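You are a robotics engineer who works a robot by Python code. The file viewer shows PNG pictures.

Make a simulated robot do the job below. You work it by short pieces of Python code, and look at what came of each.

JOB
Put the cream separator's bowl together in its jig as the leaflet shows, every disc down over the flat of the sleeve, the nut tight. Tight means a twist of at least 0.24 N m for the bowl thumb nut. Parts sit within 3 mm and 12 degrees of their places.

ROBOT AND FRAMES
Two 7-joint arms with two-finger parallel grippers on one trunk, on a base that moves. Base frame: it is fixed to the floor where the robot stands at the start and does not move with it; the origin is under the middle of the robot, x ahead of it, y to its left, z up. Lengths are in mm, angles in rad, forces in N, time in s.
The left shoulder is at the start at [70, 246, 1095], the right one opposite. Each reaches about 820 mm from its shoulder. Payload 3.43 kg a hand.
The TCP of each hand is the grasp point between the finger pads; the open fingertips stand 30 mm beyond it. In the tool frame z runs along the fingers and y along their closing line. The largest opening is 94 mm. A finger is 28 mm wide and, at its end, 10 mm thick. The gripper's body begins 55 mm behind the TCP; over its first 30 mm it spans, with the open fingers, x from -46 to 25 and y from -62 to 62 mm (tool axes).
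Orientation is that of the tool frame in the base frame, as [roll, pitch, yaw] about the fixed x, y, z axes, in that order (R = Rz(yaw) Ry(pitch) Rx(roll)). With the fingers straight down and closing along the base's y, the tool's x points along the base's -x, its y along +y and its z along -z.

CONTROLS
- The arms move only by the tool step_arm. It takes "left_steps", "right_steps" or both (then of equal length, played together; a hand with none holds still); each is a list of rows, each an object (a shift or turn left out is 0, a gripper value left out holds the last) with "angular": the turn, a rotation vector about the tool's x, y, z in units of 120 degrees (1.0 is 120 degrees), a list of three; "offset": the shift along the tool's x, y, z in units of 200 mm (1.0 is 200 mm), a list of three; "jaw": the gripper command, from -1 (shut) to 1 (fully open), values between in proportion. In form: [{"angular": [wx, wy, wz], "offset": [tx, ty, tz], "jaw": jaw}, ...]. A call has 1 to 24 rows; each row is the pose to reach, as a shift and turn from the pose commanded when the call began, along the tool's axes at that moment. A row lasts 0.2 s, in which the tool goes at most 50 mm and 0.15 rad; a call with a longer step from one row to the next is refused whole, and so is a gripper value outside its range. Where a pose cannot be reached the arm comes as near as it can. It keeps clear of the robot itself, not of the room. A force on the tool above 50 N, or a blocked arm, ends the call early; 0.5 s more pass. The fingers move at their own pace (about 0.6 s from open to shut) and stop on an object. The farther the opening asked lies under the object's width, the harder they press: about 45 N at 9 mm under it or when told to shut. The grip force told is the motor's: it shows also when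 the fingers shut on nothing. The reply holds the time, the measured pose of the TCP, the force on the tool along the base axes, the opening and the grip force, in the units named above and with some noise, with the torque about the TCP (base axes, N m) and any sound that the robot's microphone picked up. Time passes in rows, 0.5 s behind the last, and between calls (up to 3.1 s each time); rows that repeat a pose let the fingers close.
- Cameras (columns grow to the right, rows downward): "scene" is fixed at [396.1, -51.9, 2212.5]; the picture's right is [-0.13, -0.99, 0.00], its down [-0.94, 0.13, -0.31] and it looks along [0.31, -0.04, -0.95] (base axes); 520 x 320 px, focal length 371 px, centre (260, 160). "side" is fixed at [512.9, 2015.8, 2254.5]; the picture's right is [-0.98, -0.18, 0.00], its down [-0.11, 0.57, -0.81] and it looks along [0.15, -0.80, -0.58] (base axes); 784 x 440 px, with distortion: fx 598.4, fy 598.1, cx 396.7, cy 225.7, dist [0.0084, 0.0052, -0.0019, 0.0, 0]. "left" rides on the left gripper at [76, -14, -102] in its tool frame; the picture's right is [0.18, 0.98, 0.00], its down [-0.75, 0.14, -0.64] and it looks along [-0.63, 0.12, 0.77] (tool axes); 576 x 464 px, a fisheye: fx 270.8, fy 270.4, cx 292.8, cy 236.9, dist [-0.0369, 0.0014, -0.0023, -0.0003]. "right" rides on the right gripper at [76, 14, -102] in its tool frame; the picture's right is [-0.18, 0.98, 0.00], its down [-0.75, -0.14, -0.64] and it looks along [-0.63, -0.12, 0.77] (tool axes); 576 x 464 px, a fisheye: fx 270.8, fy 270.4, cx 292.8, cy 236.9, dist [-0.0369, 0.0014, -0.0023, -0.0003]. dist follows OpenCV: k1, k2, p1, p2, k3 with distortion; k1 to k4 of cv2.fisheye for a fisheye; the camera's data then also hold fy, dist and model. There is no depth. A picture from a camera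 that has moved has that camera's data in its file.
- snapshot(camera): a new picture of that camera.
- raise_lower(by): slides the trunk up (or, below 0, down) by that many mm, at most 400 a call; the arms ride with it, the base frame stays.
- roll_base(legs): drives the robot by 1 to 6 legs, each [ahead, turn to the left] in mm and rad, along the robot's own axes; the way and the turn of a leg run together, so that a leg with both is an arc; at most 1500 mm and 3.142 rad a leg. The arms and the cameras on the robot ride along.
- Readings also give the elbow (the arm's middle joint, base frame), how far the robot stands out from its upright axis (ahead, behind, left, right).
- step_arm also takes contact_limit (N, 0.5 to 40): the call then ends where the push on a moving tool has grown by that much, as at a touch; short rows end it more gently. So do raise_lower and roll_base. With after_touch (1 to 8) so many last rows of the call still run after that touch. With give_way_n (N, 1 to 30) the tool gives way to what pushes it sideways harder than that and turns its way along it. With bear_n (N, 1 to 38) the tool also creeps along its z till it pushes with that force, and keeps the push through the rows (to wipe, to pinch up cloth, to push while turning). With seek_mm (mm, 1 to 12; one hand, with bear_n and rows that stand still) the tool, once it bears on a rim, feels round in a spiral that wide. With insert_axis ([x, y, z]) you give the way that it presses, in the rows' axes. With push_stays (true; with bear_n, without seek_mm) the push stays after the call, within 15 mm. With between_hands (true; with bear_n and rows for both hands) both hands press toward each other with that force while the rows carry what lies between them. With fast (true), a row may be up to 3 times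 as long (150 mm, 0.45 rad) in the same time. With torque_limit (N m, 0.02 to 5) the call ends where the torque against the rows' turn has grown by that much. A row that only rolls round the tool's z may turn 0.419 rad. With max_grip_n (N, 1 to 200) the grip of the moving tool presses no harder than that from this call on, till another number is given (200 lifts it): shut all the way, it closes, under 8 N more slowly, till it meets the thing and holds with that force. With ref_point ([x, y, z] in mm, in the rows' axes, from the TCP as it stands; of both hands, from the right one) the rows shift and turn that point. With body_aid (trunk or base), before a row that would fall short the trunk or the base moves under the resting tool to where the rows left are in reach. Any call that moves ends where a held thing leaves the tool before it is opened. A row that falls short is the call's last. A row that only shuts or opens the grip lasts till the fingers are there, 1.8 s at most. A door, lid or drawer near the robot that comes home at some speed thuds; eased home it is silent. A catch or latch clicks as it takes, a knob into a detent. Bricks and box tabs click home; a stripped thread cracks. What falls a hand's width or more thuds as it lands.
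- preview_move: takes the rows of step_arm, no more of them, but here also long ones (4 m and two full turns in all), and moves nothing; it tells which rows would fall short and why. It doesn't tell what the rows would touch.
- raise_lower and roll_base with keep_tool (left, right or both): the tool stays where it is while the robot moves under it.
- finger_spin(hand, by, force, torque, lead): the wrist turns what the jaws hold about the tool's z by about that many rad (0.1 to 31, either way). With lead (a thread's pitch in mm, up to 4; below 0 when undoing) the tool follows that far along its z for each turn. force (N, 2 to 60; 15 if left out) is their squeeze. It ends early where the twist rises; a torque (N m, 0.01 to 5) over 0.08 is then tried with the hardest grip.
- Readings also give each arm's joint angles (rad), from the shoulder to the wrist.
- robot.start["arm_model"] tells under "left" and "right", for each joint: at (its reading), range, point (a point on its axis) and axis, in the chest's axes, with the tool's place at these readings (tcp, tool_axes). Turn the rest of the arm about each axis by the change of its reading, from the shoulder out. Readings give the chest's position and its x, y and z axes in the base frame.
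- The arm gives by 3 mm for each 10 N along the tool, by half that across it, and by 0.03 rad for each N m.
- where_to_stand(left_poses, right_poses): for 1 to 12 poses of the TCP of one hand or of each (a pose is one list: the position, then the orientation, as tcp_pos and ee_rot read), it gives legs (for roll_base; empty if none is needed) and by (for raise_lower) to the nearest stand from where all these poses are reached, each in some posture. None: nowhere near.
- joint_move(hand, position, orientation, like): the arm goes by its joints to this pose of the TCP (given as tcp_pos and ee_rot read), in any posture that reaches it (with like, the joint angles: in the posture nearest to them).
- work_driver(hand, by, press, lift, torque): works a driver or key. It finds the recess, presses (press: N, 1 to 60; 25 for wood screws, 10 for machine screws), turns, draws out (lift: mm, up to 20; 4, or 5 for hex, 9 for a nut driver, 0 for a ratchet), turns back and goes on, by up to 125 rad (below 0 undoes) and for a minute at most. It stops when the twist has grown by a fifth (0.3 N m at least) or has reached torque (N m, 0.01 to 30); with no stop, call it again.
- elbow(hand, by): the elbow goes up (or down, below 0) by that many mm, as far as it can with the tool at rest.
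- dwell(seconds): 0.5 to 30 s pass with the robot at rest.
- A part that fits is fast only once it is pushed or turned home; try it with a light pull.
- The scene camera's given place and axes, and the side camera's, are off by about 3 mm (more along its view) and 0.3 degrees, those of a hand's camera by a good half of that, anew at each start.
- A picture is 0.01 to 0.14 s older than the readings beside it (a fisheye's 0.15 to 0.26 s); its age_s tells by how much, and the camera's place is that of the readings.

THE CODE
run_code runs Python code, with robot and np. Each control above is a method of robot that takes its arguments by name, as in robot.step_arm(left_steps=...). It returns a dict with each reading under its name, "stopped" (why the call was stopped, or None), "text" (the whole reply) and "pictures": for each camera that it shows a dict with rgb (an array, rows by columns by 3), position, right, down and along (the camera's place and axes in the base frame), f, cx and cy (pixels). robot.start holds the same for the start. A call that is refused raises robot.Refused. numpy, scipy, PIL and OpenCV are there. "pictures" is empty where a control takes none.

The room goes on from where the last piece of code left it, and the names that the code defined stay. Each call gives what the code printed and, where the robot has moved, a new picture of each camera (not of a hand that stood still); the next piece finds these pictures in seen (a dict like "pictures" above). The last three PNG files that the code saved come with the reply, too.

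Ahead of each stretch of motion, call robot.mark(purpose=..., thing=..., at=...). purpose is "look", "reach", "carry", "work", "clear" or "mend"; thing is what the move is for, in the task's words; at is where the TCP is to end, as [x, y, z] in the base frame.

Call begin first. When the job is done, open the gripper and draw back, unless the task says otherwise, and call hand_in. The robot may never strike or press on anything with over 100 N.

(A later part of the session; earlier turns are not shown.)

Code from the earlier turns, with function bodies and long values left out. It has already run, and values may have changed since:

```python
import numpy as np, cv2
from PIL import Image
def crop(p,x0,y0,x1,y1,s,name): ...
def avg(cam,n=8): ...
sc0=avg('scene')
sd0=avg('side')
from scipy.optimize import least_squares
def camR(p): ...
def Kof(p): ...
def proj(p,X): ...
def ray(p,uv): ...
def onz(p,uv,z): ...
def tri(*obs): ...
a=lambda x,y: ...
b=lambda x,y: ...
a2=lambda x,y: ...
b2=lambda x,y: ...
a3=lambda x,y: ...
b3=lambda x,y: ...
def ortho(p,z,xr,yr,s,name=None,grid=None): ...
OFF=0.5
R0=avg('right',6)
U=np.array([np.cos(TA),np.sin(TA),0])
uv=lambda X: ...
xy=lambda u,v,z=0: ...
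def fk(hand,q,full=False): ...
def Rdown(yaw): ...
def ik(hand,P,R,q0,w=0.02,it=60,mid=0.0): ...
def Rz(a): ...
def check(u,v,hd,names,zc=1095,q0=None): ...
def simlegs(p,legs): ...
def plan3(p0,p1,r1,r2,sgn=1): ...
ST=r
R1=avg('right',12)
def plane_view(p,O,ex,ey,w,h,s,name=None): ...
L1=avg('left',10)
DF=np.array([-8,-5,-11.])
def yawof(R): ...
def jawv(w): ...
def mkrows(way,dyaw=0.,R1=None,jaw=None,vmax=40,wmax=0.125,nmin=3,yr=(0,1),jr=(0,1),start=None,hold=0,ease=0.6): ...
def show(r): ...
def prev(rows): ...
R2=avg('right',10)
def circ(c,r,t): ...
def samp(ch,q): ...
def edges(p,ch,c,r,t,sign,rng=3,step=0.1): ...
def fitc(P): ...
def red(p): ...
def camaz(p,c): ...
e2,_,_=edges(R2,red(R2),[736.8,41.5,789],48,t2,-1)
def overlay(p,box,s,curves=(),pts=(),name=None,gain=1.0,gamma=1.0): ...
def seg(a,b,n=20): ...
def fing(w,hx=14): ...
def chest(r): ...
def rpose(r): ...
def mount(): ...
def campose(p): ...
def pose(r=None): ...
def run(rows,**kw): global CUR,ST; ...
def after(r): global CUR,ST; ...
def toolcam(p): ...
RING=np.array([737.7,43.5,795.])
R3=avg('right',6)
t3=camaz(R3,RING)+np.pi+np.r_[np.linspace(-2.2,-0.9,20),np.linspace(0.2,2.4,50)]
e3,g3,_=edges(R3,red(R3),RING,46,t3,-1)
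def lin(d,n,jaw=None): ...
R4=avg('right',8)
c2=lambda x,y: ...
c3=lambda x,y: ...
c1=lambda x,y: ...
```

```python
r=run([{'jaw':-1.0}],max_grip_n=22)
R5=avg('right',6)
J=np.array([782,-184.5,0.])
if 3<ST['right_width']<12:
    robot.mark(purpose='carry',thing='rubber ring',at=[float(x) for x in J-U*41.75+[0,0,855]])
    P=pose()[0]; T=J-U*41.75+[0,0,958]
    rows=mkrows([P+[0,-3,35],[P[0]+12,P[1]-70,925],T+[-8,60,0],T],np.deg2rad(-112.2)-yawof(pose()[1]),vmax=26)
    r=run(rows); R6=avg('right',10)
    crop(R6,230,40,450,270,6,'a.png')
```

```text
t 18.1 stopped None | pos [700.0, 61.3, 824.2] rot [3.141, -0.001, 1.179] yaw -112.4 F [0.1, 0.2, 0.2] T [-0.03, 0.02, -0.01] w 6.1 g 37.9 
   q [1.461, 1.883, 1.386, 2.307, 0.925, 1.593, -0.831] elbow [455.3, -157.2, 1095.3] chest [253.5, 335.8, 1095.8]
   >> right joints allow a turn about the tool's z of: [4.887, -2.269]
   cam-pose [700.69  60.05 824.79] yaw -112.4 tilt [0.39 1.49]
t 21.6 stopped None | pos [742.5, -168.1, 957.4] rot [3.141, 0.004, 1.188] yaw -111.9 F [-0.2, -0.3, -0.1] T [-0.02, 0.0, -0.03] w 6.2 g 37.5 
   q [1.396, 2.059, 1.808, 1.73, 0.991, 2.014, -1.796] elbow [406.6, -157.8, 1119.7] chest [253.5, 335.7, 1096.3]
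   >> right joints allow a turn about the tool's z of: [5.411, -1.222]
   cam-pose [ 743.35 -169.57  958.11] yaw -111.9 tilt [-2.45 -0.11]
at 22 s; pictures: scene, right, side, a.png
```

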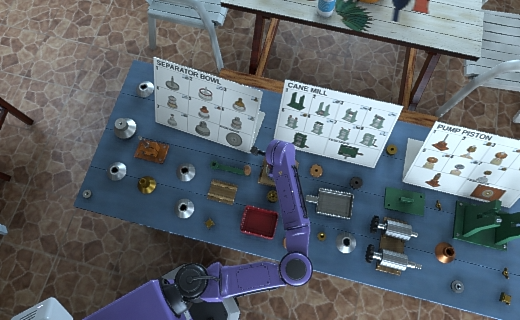

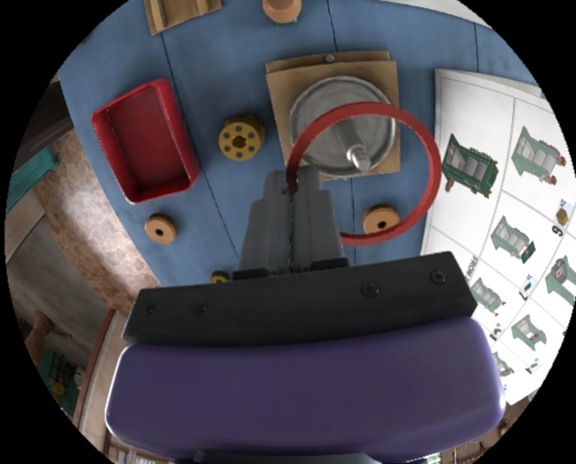

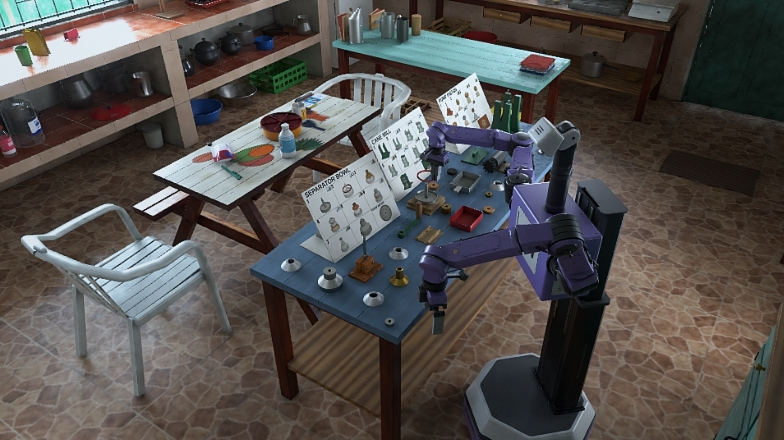

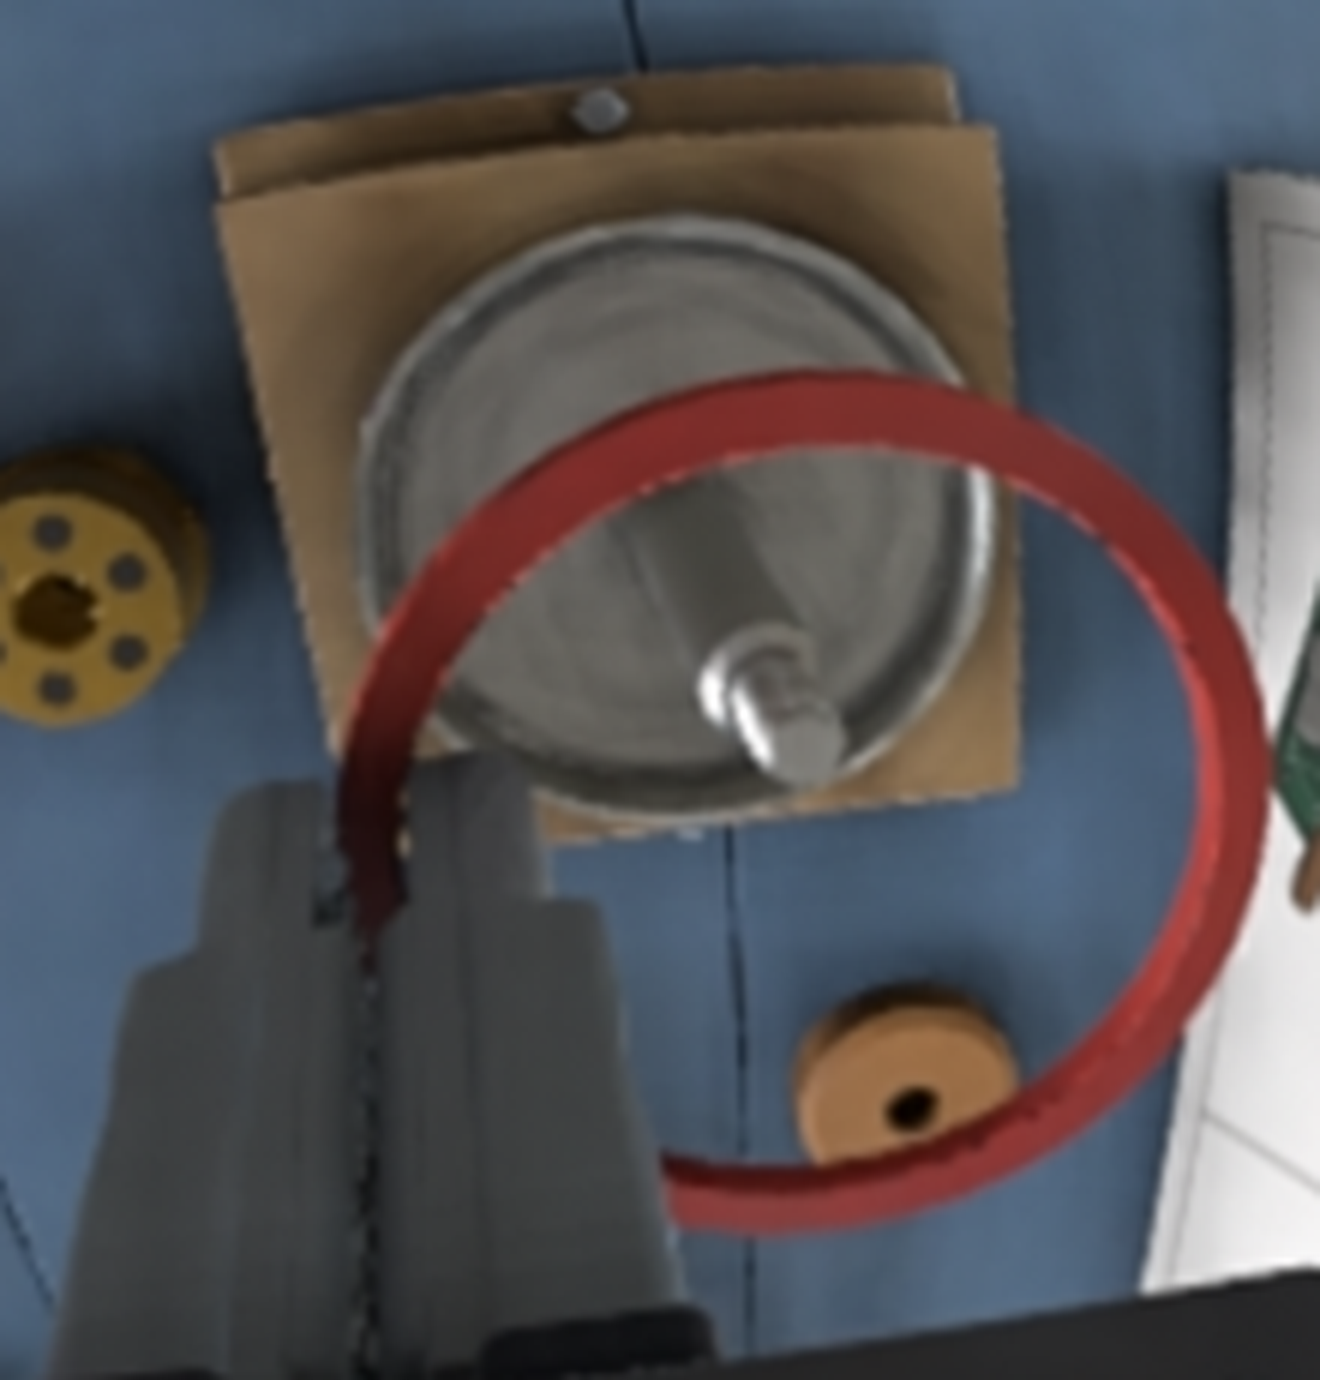

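```python
def lum(p): return p['rgb'].astype(float).mean(2)
def grey(p): im=p['rgb'].astype(float); return im[...,2]-im[...,0]
def toolw(p):  # camera in a frame that rides with the tool, z up: x=-tool x, y=tool y, z=-tool z
    q=toolcam(p); F=np.diag([-1,1,-1.])
    for k in ('position','right','down','along'): q[k]=F@q[k]
    return q
def fitring(p):
    q=toolw(p); t=np.linspace(-0.5,3.9,90); t=np.r_[t]
    e,g,_=edges(q,red(p),[0,42.5,-29.5],46,t,-1,3); e=e[g>0.4*np.median(g)]
    for z in (-27,-28,-29,-30,-31): print(z,fitc(onz(q,e,z)))
    return e
e5=fitring(R5); e6=fitring(R6)
ortho(R6,820,(722,842),(-245,-125),8,'a.png',10)
c6=lambda x,y:np.array((230+x/6,40+y/6))
for z in (885,890,895,900,905): print(z,onz(R6,c6(803,750),z),onz(R6,c6(757,680),z-14))
```

```text
-27 (array([-0.08, 42.71, 46.31]), np.float64(0.16484192275890308))
-28 (array([ 0.51, 42.93, 46.67]), np.float64(0.16611535337370853))
-29 (array([ 1.1 , 43.16, 47.03]), np.float64(0.1675303818879783))
-30 (array([ 1.69, 43.38, 47.38]), np.float64(0.16894668683564973))
-31 (array([ 2.28, 43.6 , 47.74]), np.float64(0.17036426248043313))
-27 (array([-0.23, 42.4 , 46.47]), np.float64(0.14707068341638774))
-28 (array([ 0.36, 42.62, 46.83]), np.float64(0.14818710714213879))
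-29 (array([ 0.95, 42.84, 47.19]), np.float64(0.14930310158297644))
-30 (array([ 1.53, 43.06, 47.54]), np.float64(0.15041868652355816))
-31 (array([ 2.12, 43.28, 47.9 ]), np.float64(0.15153388326869788))
885 [ 785.32 -198.53  885.  ] [ 784.37 -194.03  871.  ]
890 [ 785.31 -195.83  890.  ] [ 784.39 -191.65  876.  ]
895 [ 785.3  -193.13  895.  ] [ 784.41 -189.27  881.  ]
900 [ 785.3  -190.43  900.  ] [ 784.43 -186.89  886.  ]
905 [ 785.29 -187.73  905.  ] [ 784.44 -184.51  891.  ]
at 22 s; pictures: a.png
```

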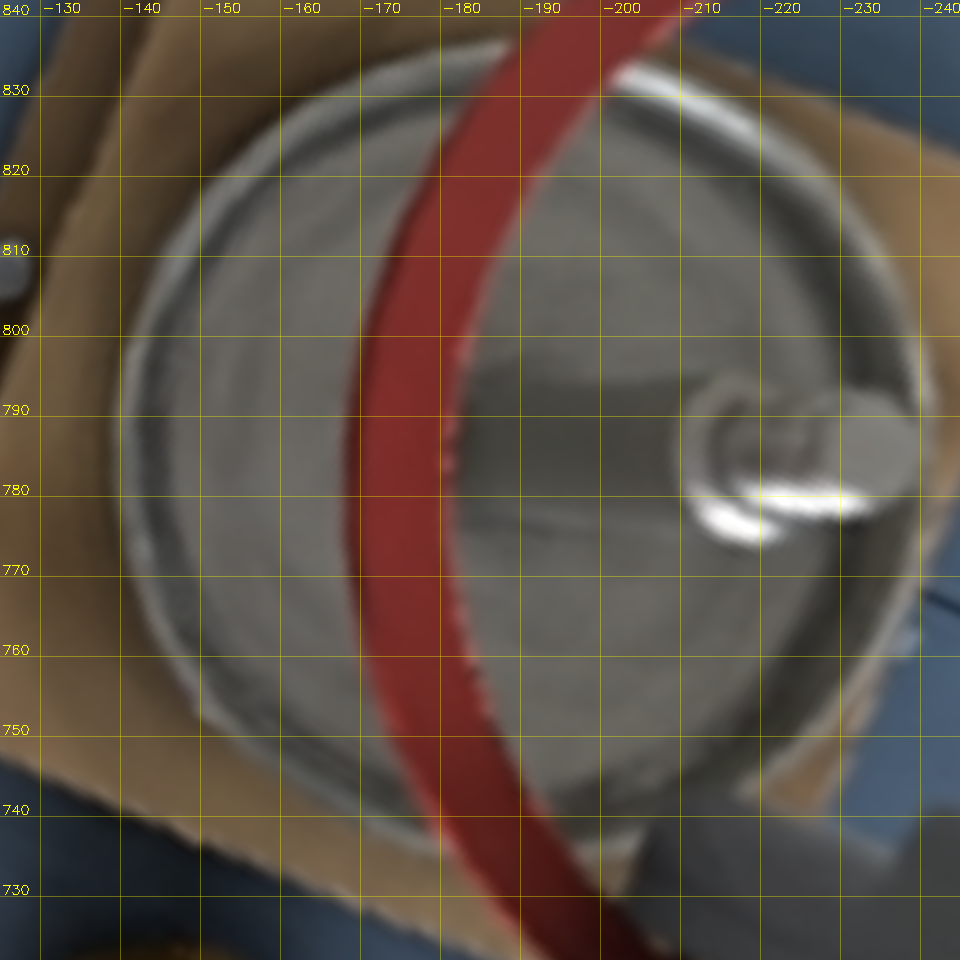

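```python
J=np.array([785.7,-190.3,0.])
YW=np.deg2rad(-112.2); T=J-Rdown(YW)@np.array([0,42.7,0])+[0,0,866]
P=pose()[0]
r=run(mkrows([[T[0],T[1],925],T],YW-yawof(pose()[1]),vmax=18))
R7=avg('right',10)
crop(R7,265,60,455,260,7,'a.png')
ortho(R7,820,(722,850),(-255,-125),8,'b.png',10)
```

```text
t 23.8 stopped None | pos [745.0, -172.1, 866.1] rot [3.136, 0.005, 1.18] yaw -112.4 F [-0.7, -0.3, -0.3] T [0.0, 0.02, 0.0] w 6.2 g 38.0 
   q [1.504, 2.04, 1.496, 1.719, 1.051, 1.719, -1.649] elbow [411.1, -159.0, 1102.8] chest [253.4, 335.7, 1096.3]
   >> right joints allow a turn about the tool's z of: [5.585, -1.396]
   cam-pose [ 744.14 -174.44  865.16] yaw -112.4 tilt [ 2.89 -4.29]
at 24 s; pictures: scene, right, side, a.png, b.png
```

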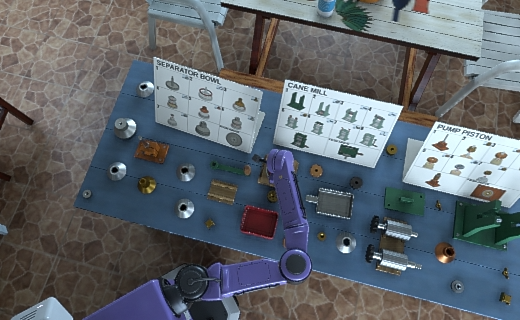

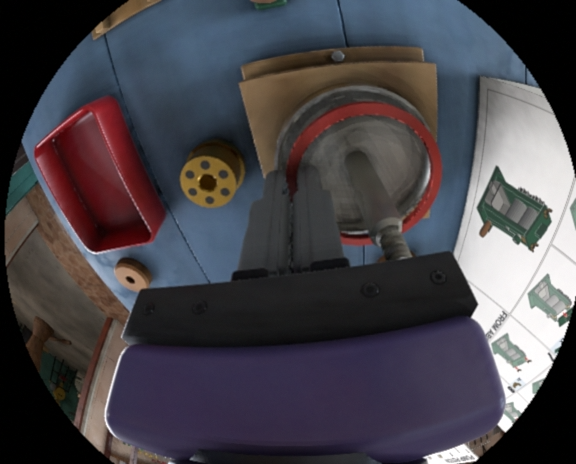

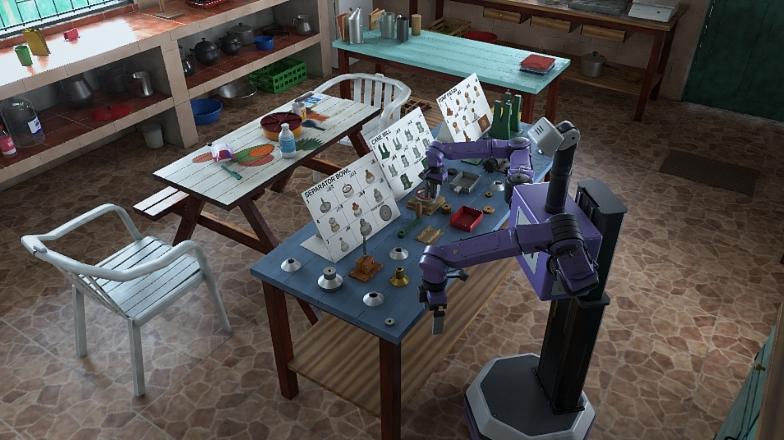

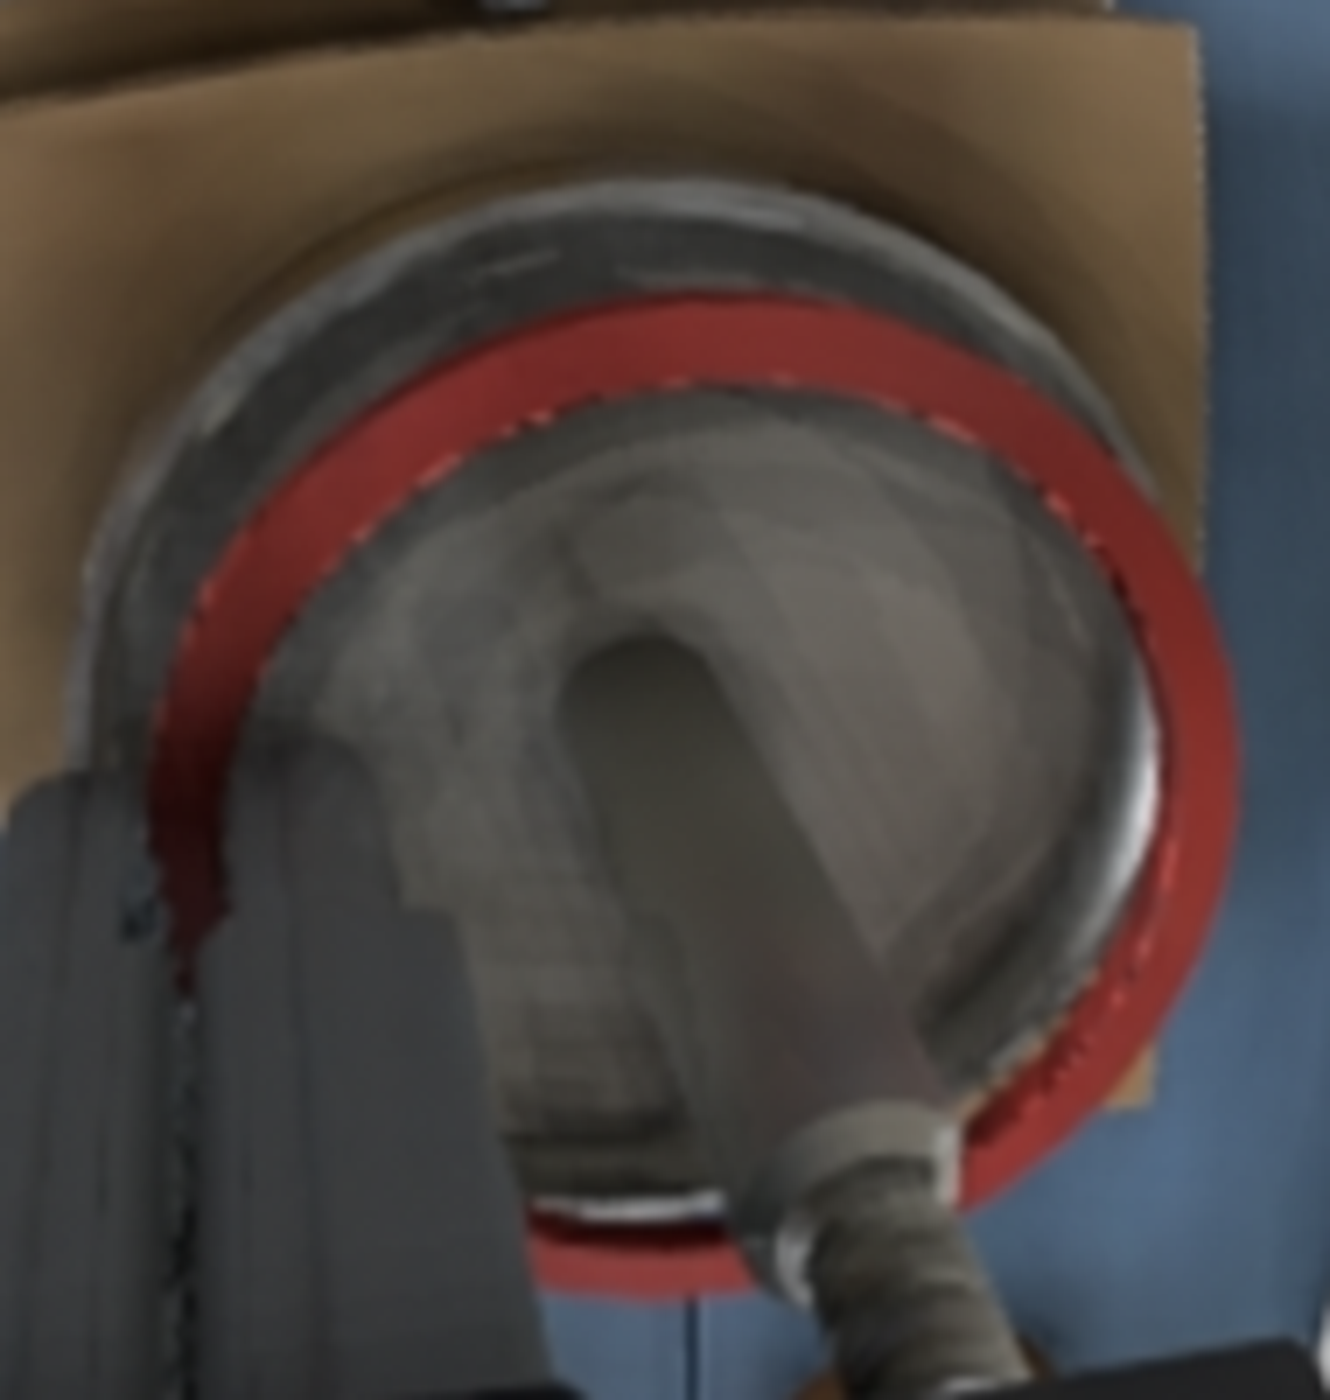

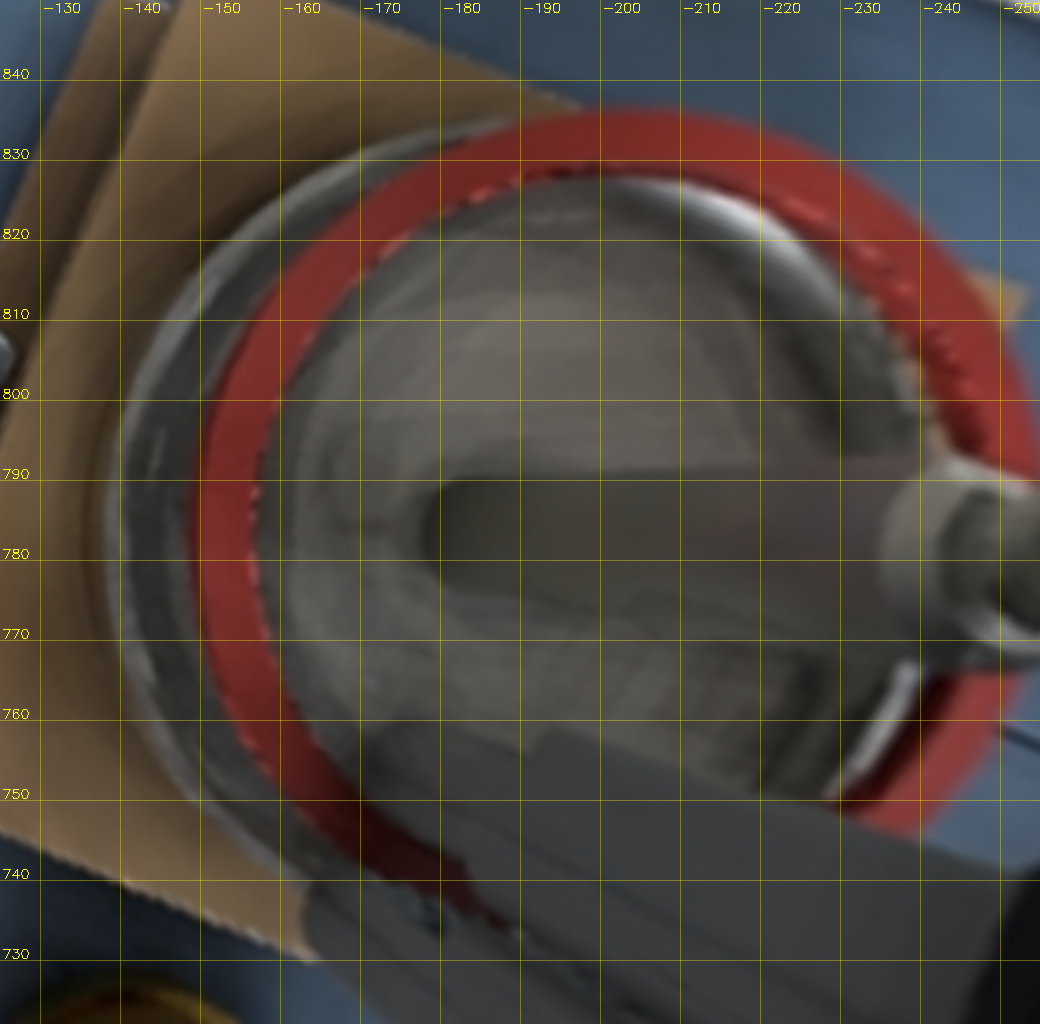

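```python
def polar(p,c,r0,r1,s=12,n=1080,gain=1.6):
    t=np.linspace(0,2*np.pi,n,endpoint=False); rr=np.arange(r1,r0,-1/s)
    P=np.concatenate([circ(c,r,t) for r in rr]); q=proj(p,P).reshape(len(rr),n,2).astype(np.float32)
    im=np.clip(cv2.remap(p['rgb'],q[...,0]-OFF,q[...,1]-OFF,cv2.INTER_CUBIC)*gain,0,255).astype(np.uint8)
    for r in np.arange(np.ceil(r0/2)*2,r1,2):
        y=int((r1-r)*s); im[y,::12]=(255,255,0); cv2.putText(im,str(int(r)),(0,y),0,.4,(255,255,0),1)
    for d in range(0,360,30): cv2.putText(im,str(d),(int(d/360*n),im.shape[0]-3),0,.4,(0,255,255),1)
    return im
Image.fromarray(np.vstack([polar(R6,[786,-190.5,820],34,56,20,1440),polar(R7,[784.3,-189.5,820],34,56,20,1440)])).save('a.png')
print(np.rad2deg(camaz(R6,J)),np.rad2deg(camaz(R7,J)))
c7=lambda x,y:np.array((265+x/7,60+y/7))
print('jig top corners',tri((R6,c6(997,125)),(R7,c7(1195,25))),tri((R6,c6(1018,790)),(R7,c7(1150,1105))))
```

```text
Traceback (most recent call last):
  File "code25", line 10, in <module>
    Image.fromarray(np.vstack([polar(R6,[786,-190.5,820],34,56,20,1440),polar(R7,[784.3,-189.5,820],34,56,20,1440)])).save('a.png')
                               ~~~~~^^^^^^^^^^^^^^^^^^^^^^^^^^^^^^^^^^^
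  File "code25", line 7, in polar
    y=int((r1-r)*s); im[y,::12]=(255,255,0); cv2.putText(im,str(int(r)),(0,y),0,.4,(255,255,0),1)
                     ~~^^^^^^^^
IndexError: index 440 is out of bounds for axis 0 with size 440
at 24 s; pictures: none, as the robot has not moved
```

```python
def polar(p,c,r0,r1,s=12,n=1080,gain=1.6):
    t=np.linspace(0,2*np.pi,n,endpoint=False); rr=np.arange(r1,r0,-1/s)
    P=np.concatenate([circ(c,r,t) for r in rr]); q=proj(p,P).reshape(len(rr),n,2).astype(np.float32)
    im=np.clip(cv2.remap(p['rgb'],q[...,0]-OFF,q[...,1]-OFF,cv2.INTER_CUBIC)*gain,0,255).astype(np.uint8)
    for r in np.arange(np.ceil(r0/2+.01)*2,r1,2):
        y=int((r1-r)*s); im[y,::12]=(255,255,0); cv2.putText(im,str(int(r)),(0,y),0,.4,(255,255,0),1)
    for d in range(0,360,30): cv2.putText(im,str(d),(int(d/360*n),im.shape[0]-3),0,.4,(0,255,255),1)
    return im
Image.fromarray(np.vstack([polar(R6,[786,-190.5,820],34,56,20,1440),polar(R7,[784.3,-189.5,820],34,56,20,1440)])).save('a.png')
print(np.rad2deg(camaz(R6,J)),np.rad2deg(camaz(R7,J)))
c7=lambda x,y:np.array((265+x/7,60+y/7))
print('jig top corners',tri((R6,c6(997,125)),(R7,c7(1195,25))),tri((R6,c6(1018,790)),(R7,c7(1150,1105))))
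```

```text
90.39742099860618 89.85974133399489
jig top corners (array([ 870.82, -158.96,  789.31]), [array([-0. , -0.1]), array([0. , 0.2])]) (array([ 818.03, -271.14,  802.03]), [array([-0.6,  0.4]), array([ 0.9, -0.6])])
at 24 s; pictures: a.png
```

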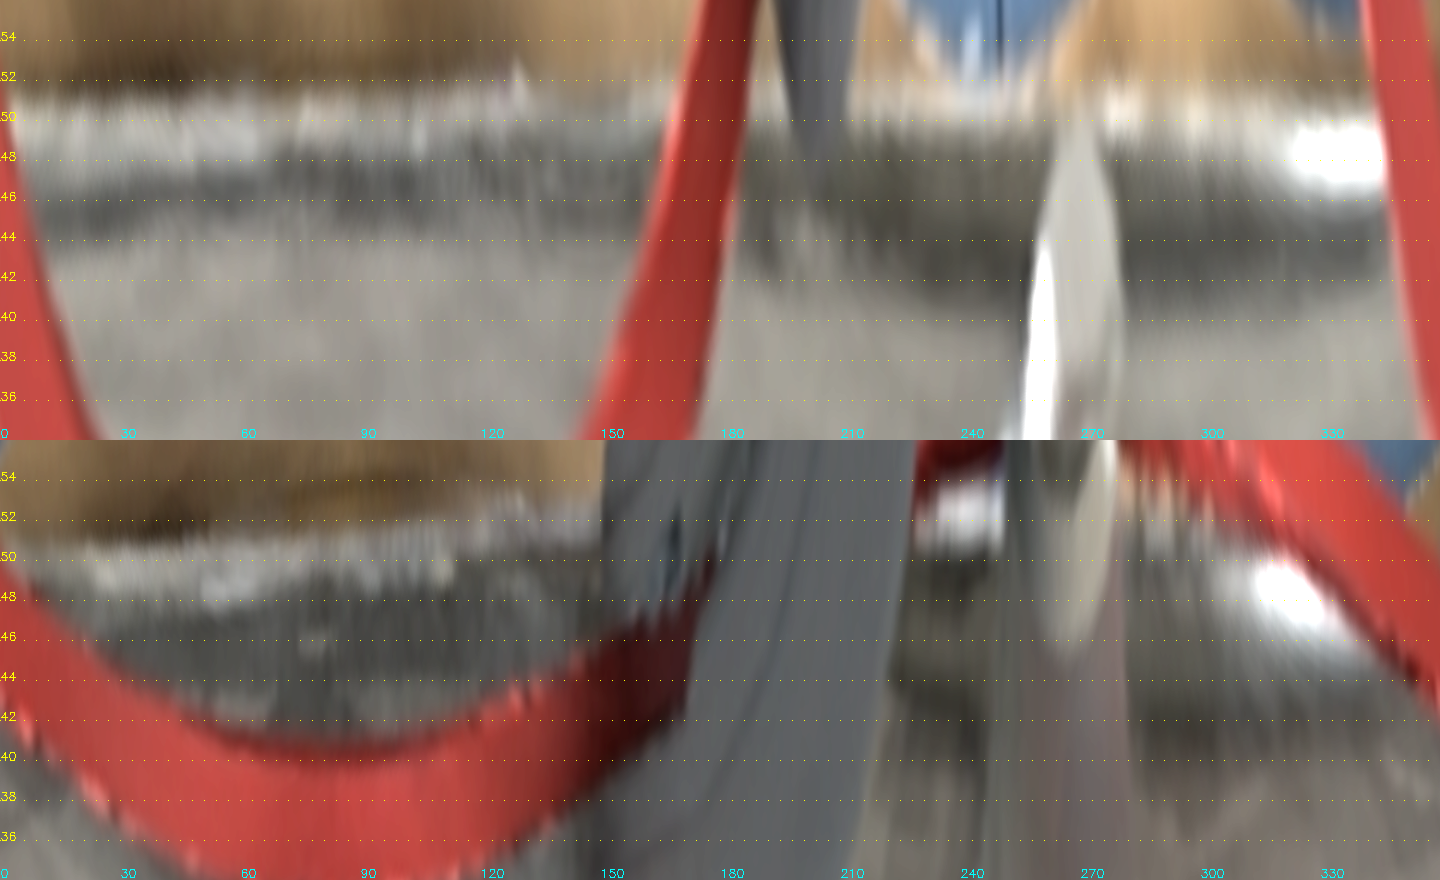

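```python
def ringfit(p,z):
    q=toolw(p); t=np.r_[np.linspace(-0.55,1.7,60)]
    e,g,_=edges(q,red(p),[0,42.5,-27],46.3,t,-1,3); e=e[g>0.4*np.median(g)]
    t=np.linspace(1.9,3.8,40); e2,g,_=edges(q,red(p),[0,42.5,-27],40.3,t,1,2.5); e2=e2[g>0.4*np.median(g)]
    t=np.linspace(1.7,3.9,40); e3,g,_=edges(q,red(p),[0,42.5,-27],46.3,t,-1,2.5); e3=e3[g>0.4*np.median(g)]
    A=onz(q,e,z);B=onz(q,e2,z);Cc=onz(q,e3,z)
    s=least_squares(lambda v:np.r_[np.hypot(A[:,0]-v[0],A[:,1]-v[1])-v[2],np.hypot(B[:,0]-v[0],B[:,1]-v[1])-v[3],np.hypot(Cc[:,0]-v[0],Cc[:,1]-v[1])-v[2]-0.4],[0,42,46,40],loss='soft_l1',f_scale=.2)
    return s.x,np.median(abs(s.fun))
print(ringfit(R7,-27),ringfit(R4,-27),ringfit(R3,-29.5))
P,R=pose(); rc=P+R@np.array([0.2,42.5,27]); print('ring centre',rc)
d=np.array([782.9,-187.2,0])-rc; d[2]=-3; print(d)
rows=mkrows([P+d],0.,vmax=2,nmin=3)
last=np.array(rows[-1]['offset']); 
for i in range(1,11): rows.append({'offset':[float(x) for x in last+R.T@np.array([0,0,-1.0*i])/200],'angular':rows[len(rows)-i]['angular']})
r=run(rows,contact_limit=3)
R8=avg('right',10); crop(R8,265,60,455,260,7,'a.png')
```

```text
(array([ 0.34, 42.55, 46.7 , 40.16]), np.float64(0.26614087321279173)) (array([-1.19, 41.55, 46.11, 40.03]), np.float64(0.14262326781752038)) (array([-0.52, 41.5 , 46.76, 40.89]), np.float64(0.25031994657647516))
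ring centre [ 783.58 -190.59  838.34]
[-0.68  3.39 -3.  ]
t 26.3 stopped stopped in row 10 (right hand): the force on the tool changed by as much as was asked; the commanded pose now lies on the row's line, as far along as the tool got | pos [746.8, -169.5, 858.7] rot [-3.138, -0.001, 1.178] yaw -112.5 F [-0.1, 0.2, 0.9] T [-0.01, 0.06, -0.03] w 6.2 g 37.8 
   q [1.511, 2.033, 1.475, 1.717, 1.058, 1.707, -1.637] elbow [416.9, -159.5, 1099.4] chest [253.4, 335.8, 1096.3]
   >> right joints allow a turn about the tool's z of: [5.585, -1.396]
   >> stopped in row 10 (right hand): the force on the tool changed by as much as was asked; the commanded pose now lies on the row's line, as far along as the tool got
   cam-pose [ 745.26 -169.45  858.65] yaw -112.5 tilt [-1.58  3.33]
at 26 s; pictures: scene, right, side, a.png
```

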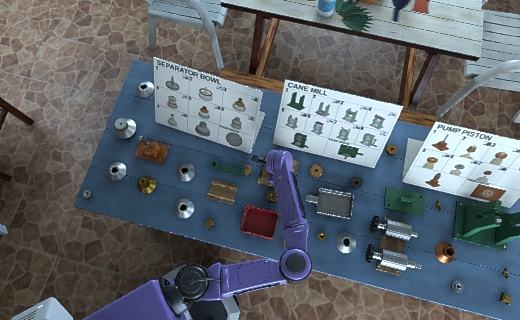

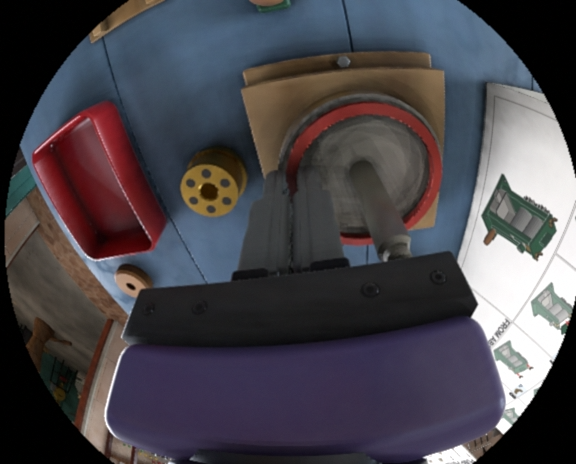

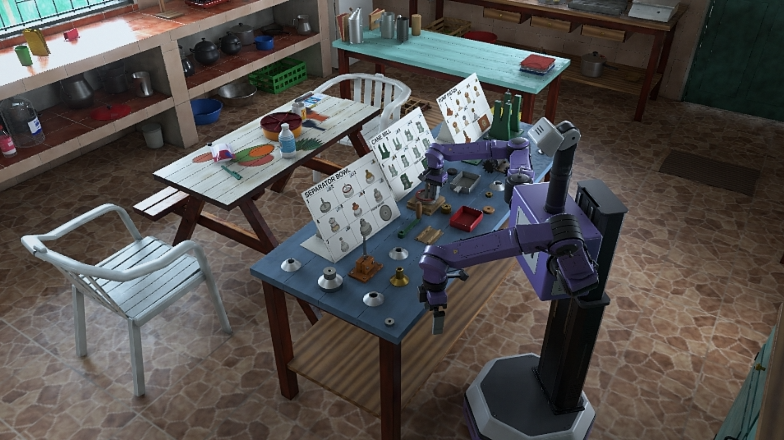

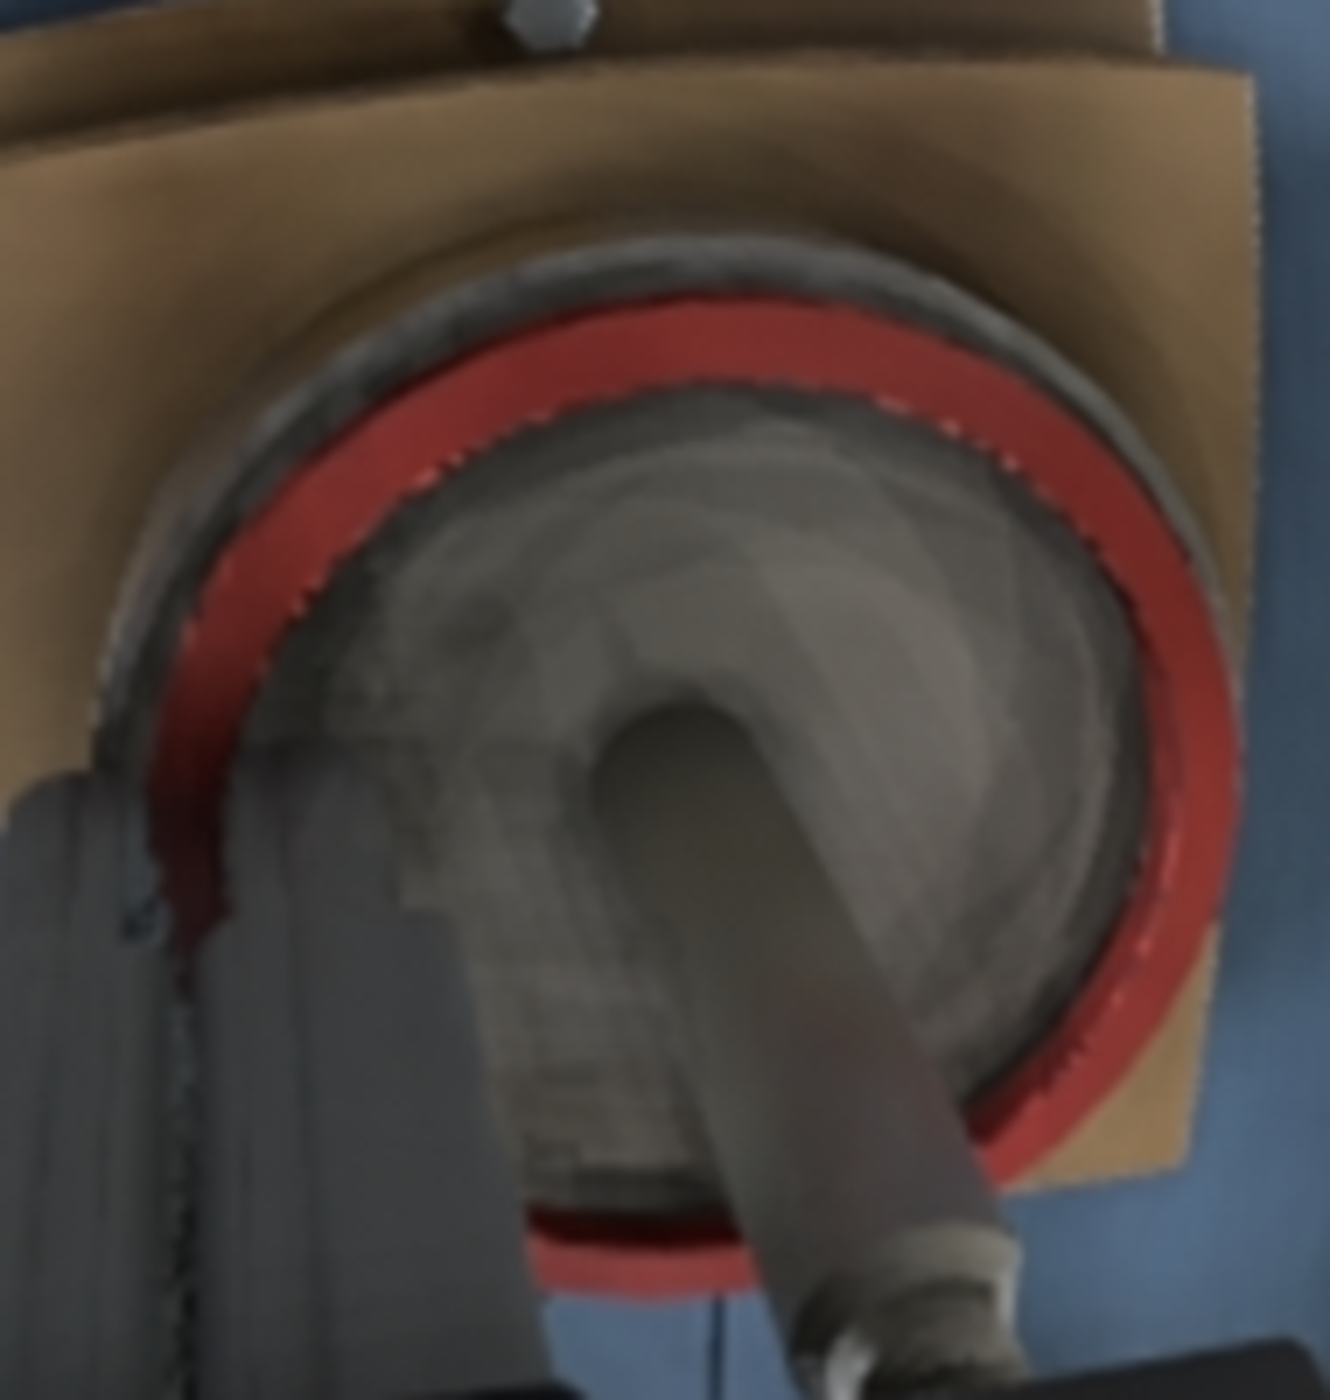

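```python
P,R=pose(); rc=P+R@np.array([0.2,42.5,27]); print(rc,ringfit(R8,-27))
Image.fromarray(np.vstack([polar(R8,[rc[0],rc[1],827.7],36,56,20,1440,2.0),polar(R8,rc,36,56,20,1440,2.0)])).save('a.png')
t=np.deg2rad(np.linspace(10,140,50)); e,g,rr=edges(R8,grey(R8),[rc[0],rc[1],827.7],50,t,-1,2.5); print(rr[::4],fitc(onz(R8,e,827.7)))
```

```text
[ 784.57 -185.4   831.53] (array([ 0.33, 42.71, 46.48, 40.24]), np.float64(0.2527955326046154))
[49.6 49.5 49.7 50.2 50.1 50.3 50.3 50.4 50.4 50.5 50.4 50.7 50.3] (array([ 784.24, -184.82,   49.81]), np.float64(0.123834266831782))
at 26 s; pictures: a.png
```

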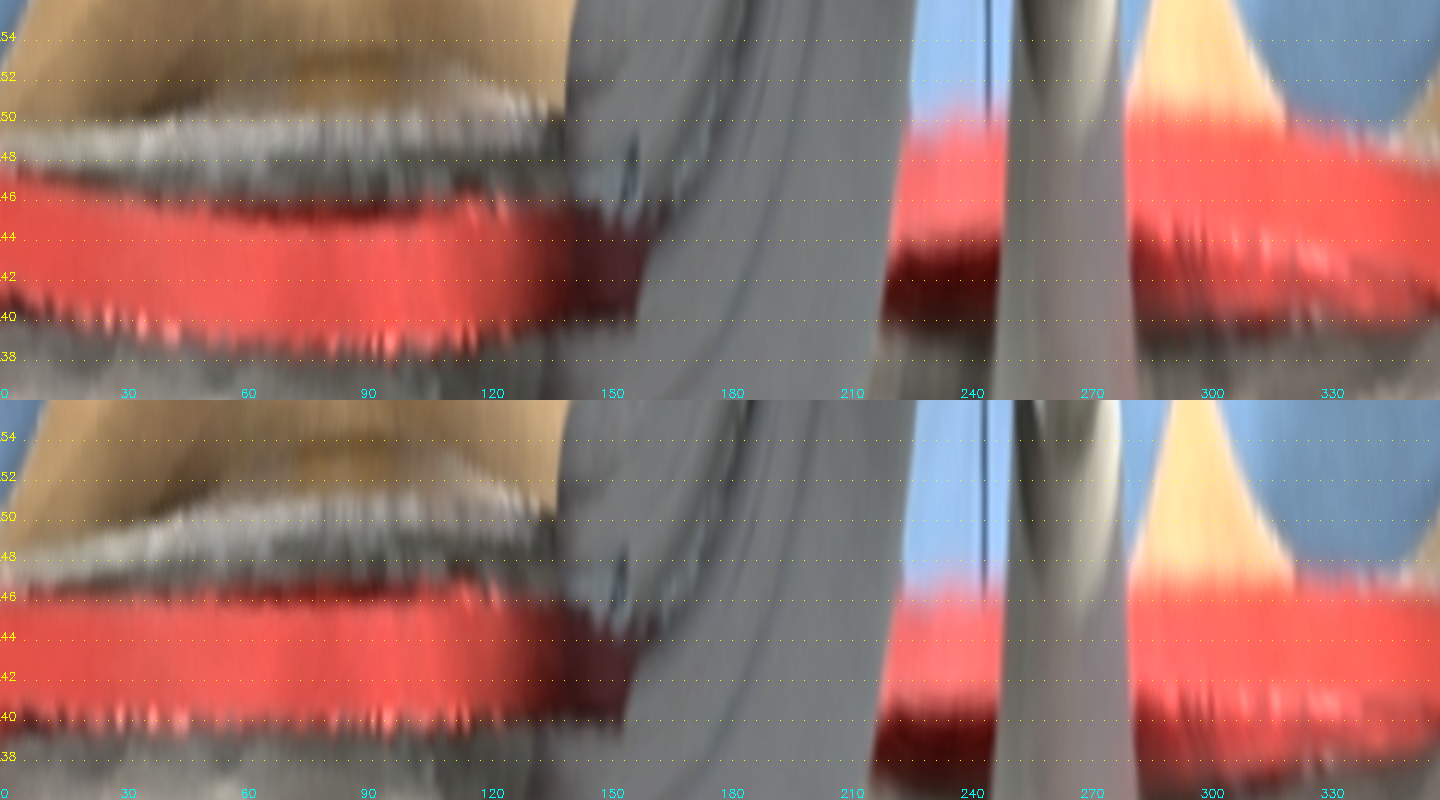

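```python
robot.mark(purpose='clear',thing='rubber ring',at=[float(x) for x in pose()[0]+[0,0,70]])
r=run([{'jaw':jawv(18)}])
R9=avg('right',10); crop(R9,265,60,455,260,7,'a.png')
t=np.deg2rad(np.r_[np.linspace(10,130,40),np.linspace(290,360,25)]); e,g,rr=edges(R9,red(R9),[784.3,-185,821],40.3,t[:40],1,3.5); 
e2,g,rr=edges(R9,red(R9),[784.3,-185,821],46,t[40:],-1,3.5)
for z in (818,820,822,824,826,828):
    A=onz(R9,e,z);B=onz(R9,e2,z); print(z,np.hypot(A[:,0]-784.3,A[:,1]+185)[::8],np.hypot(B[:,0]-784.3,B[:,1]+185)[::6])
```

```text
t 27.1 stopped None | pos [746.3, -170.5, 858.5] rot [-3.138, 0.0, 1.178] yaw -112.5 F [0.0, -0.3, -0.5] T [0.0, -0.03, -0.01] w 17.9 g 0.1 
   q [1.511, 2.035, 1.475, 1.717, 1.058, 1.705, -1.639] elbow [416.0, -161.1, 1098.0] chest [253.5, 335.7, 1096.3]
   >> right joints allow a turn about the tool's z of: [5.585, -1.396]
   cam-pose [ 745.47 -169.86  859.3 ] yaw -112.3 tilt [-3.99  4.12]
818 [41.23 39.54 38.23 37.51 37.32] [51.63 51.36 50.47 49.8  48.26]
820 [40.87 39.64 38.68 38.1  37.84] [49.87 49.79 49.15 48.79 47.61]
822 [40.54 39.76 39.13 38.7  38.36] [48.13 48.22 47.85 47.81 46.99]
824 [40.24 39.91 39.59 39.29 38.89] [46.38 46.66 46.57 46.86 46.4 ]
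826 [39.97 40.07 40.05 39.88 39.42] [44.64 45.12 45.31 45.93 45.83]
828 [39.73 40.26 40.52 40.47 39.96] [42.91 43.59 44.08 45.03 45.3 ]
at 27 s; pictures: scene, right, side, a.png
```

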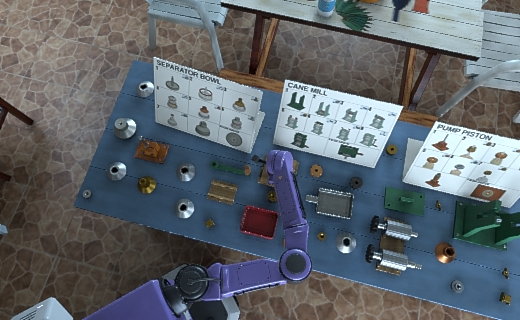

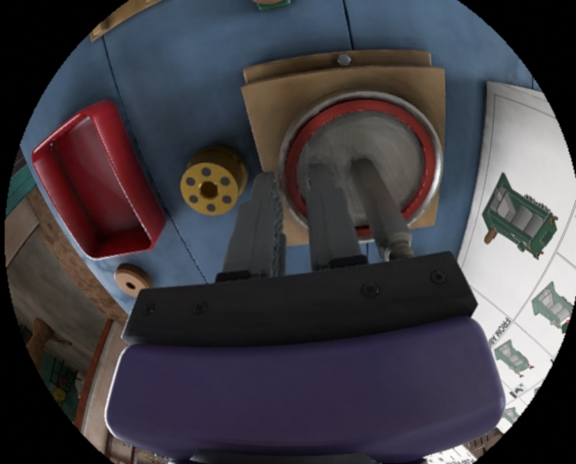

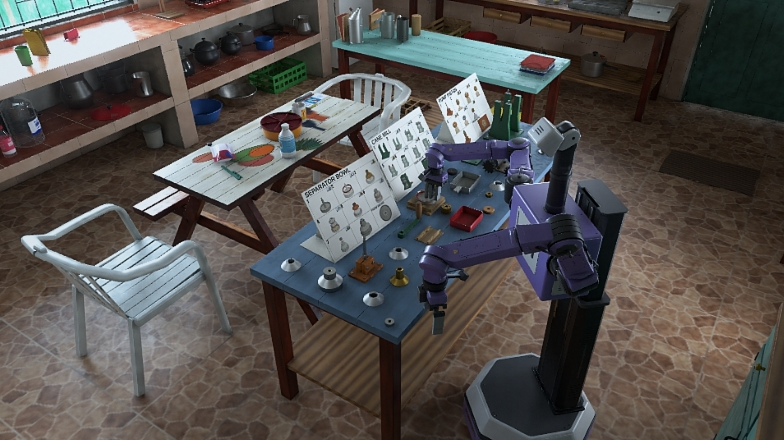

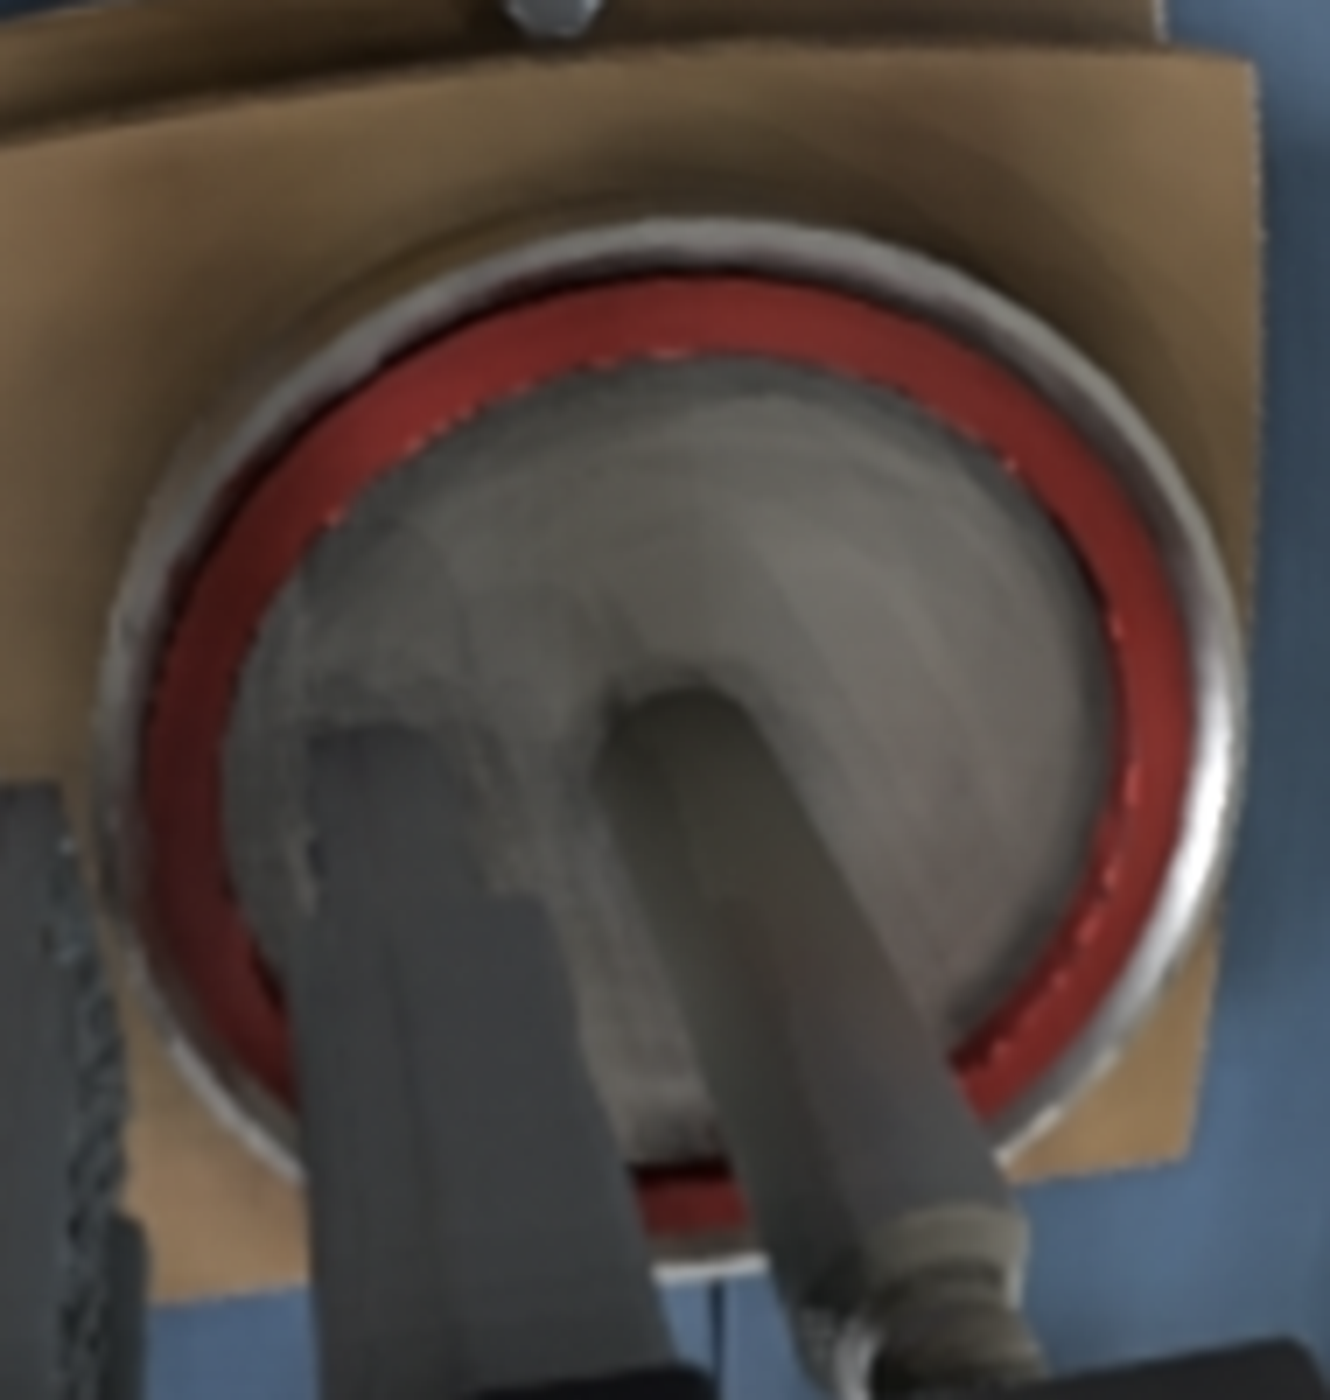

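```python
PD={'A':np.array([1241,333,807.])+DF,'B':np.array([888,461,806.])+DF,'C':np.array([848,187.5,806.])+DF,'D':np.array([693,199,796.]),'E':np.array([488,-390,806.])+DF}
def ov(p,c,h=26,s=7,z=None,gain=1.0):
    im=ortho(p,c[2] if z is None else z,(c[0]-h,c[0]+h),(c[1]-h,c[1]+h),s)
    return np.clip(im*gain,0,255).astype(np.uint8)[:2*h*s,:2*h*s]
SLV=np.array([814,344.6,841])+DF
row1=[ov(R2,PD['D']),ov(R1,PD['C']),ov(R1,PD['B']),ov(R0,PD['E'])]
row2=[ov(L1,PD['B']),ov(L1,PD['A']),ov(sc0,PD['A']-DF),ov(sd0,PD['A']-DF)]
row3=[ov(R1,SLV,gain=1.5),ov(sc0,SLV-DF,gain=1.5),ov(sd0,SLV-DF,gain=1.5),ov(sc0,PD['E']-DF)]
Image.fromarray(np.vstack([np.hstack(x) for x in (row1,row2,row3)])).save('a.png')
```

```text
at 27 s; pictures: a.png
```

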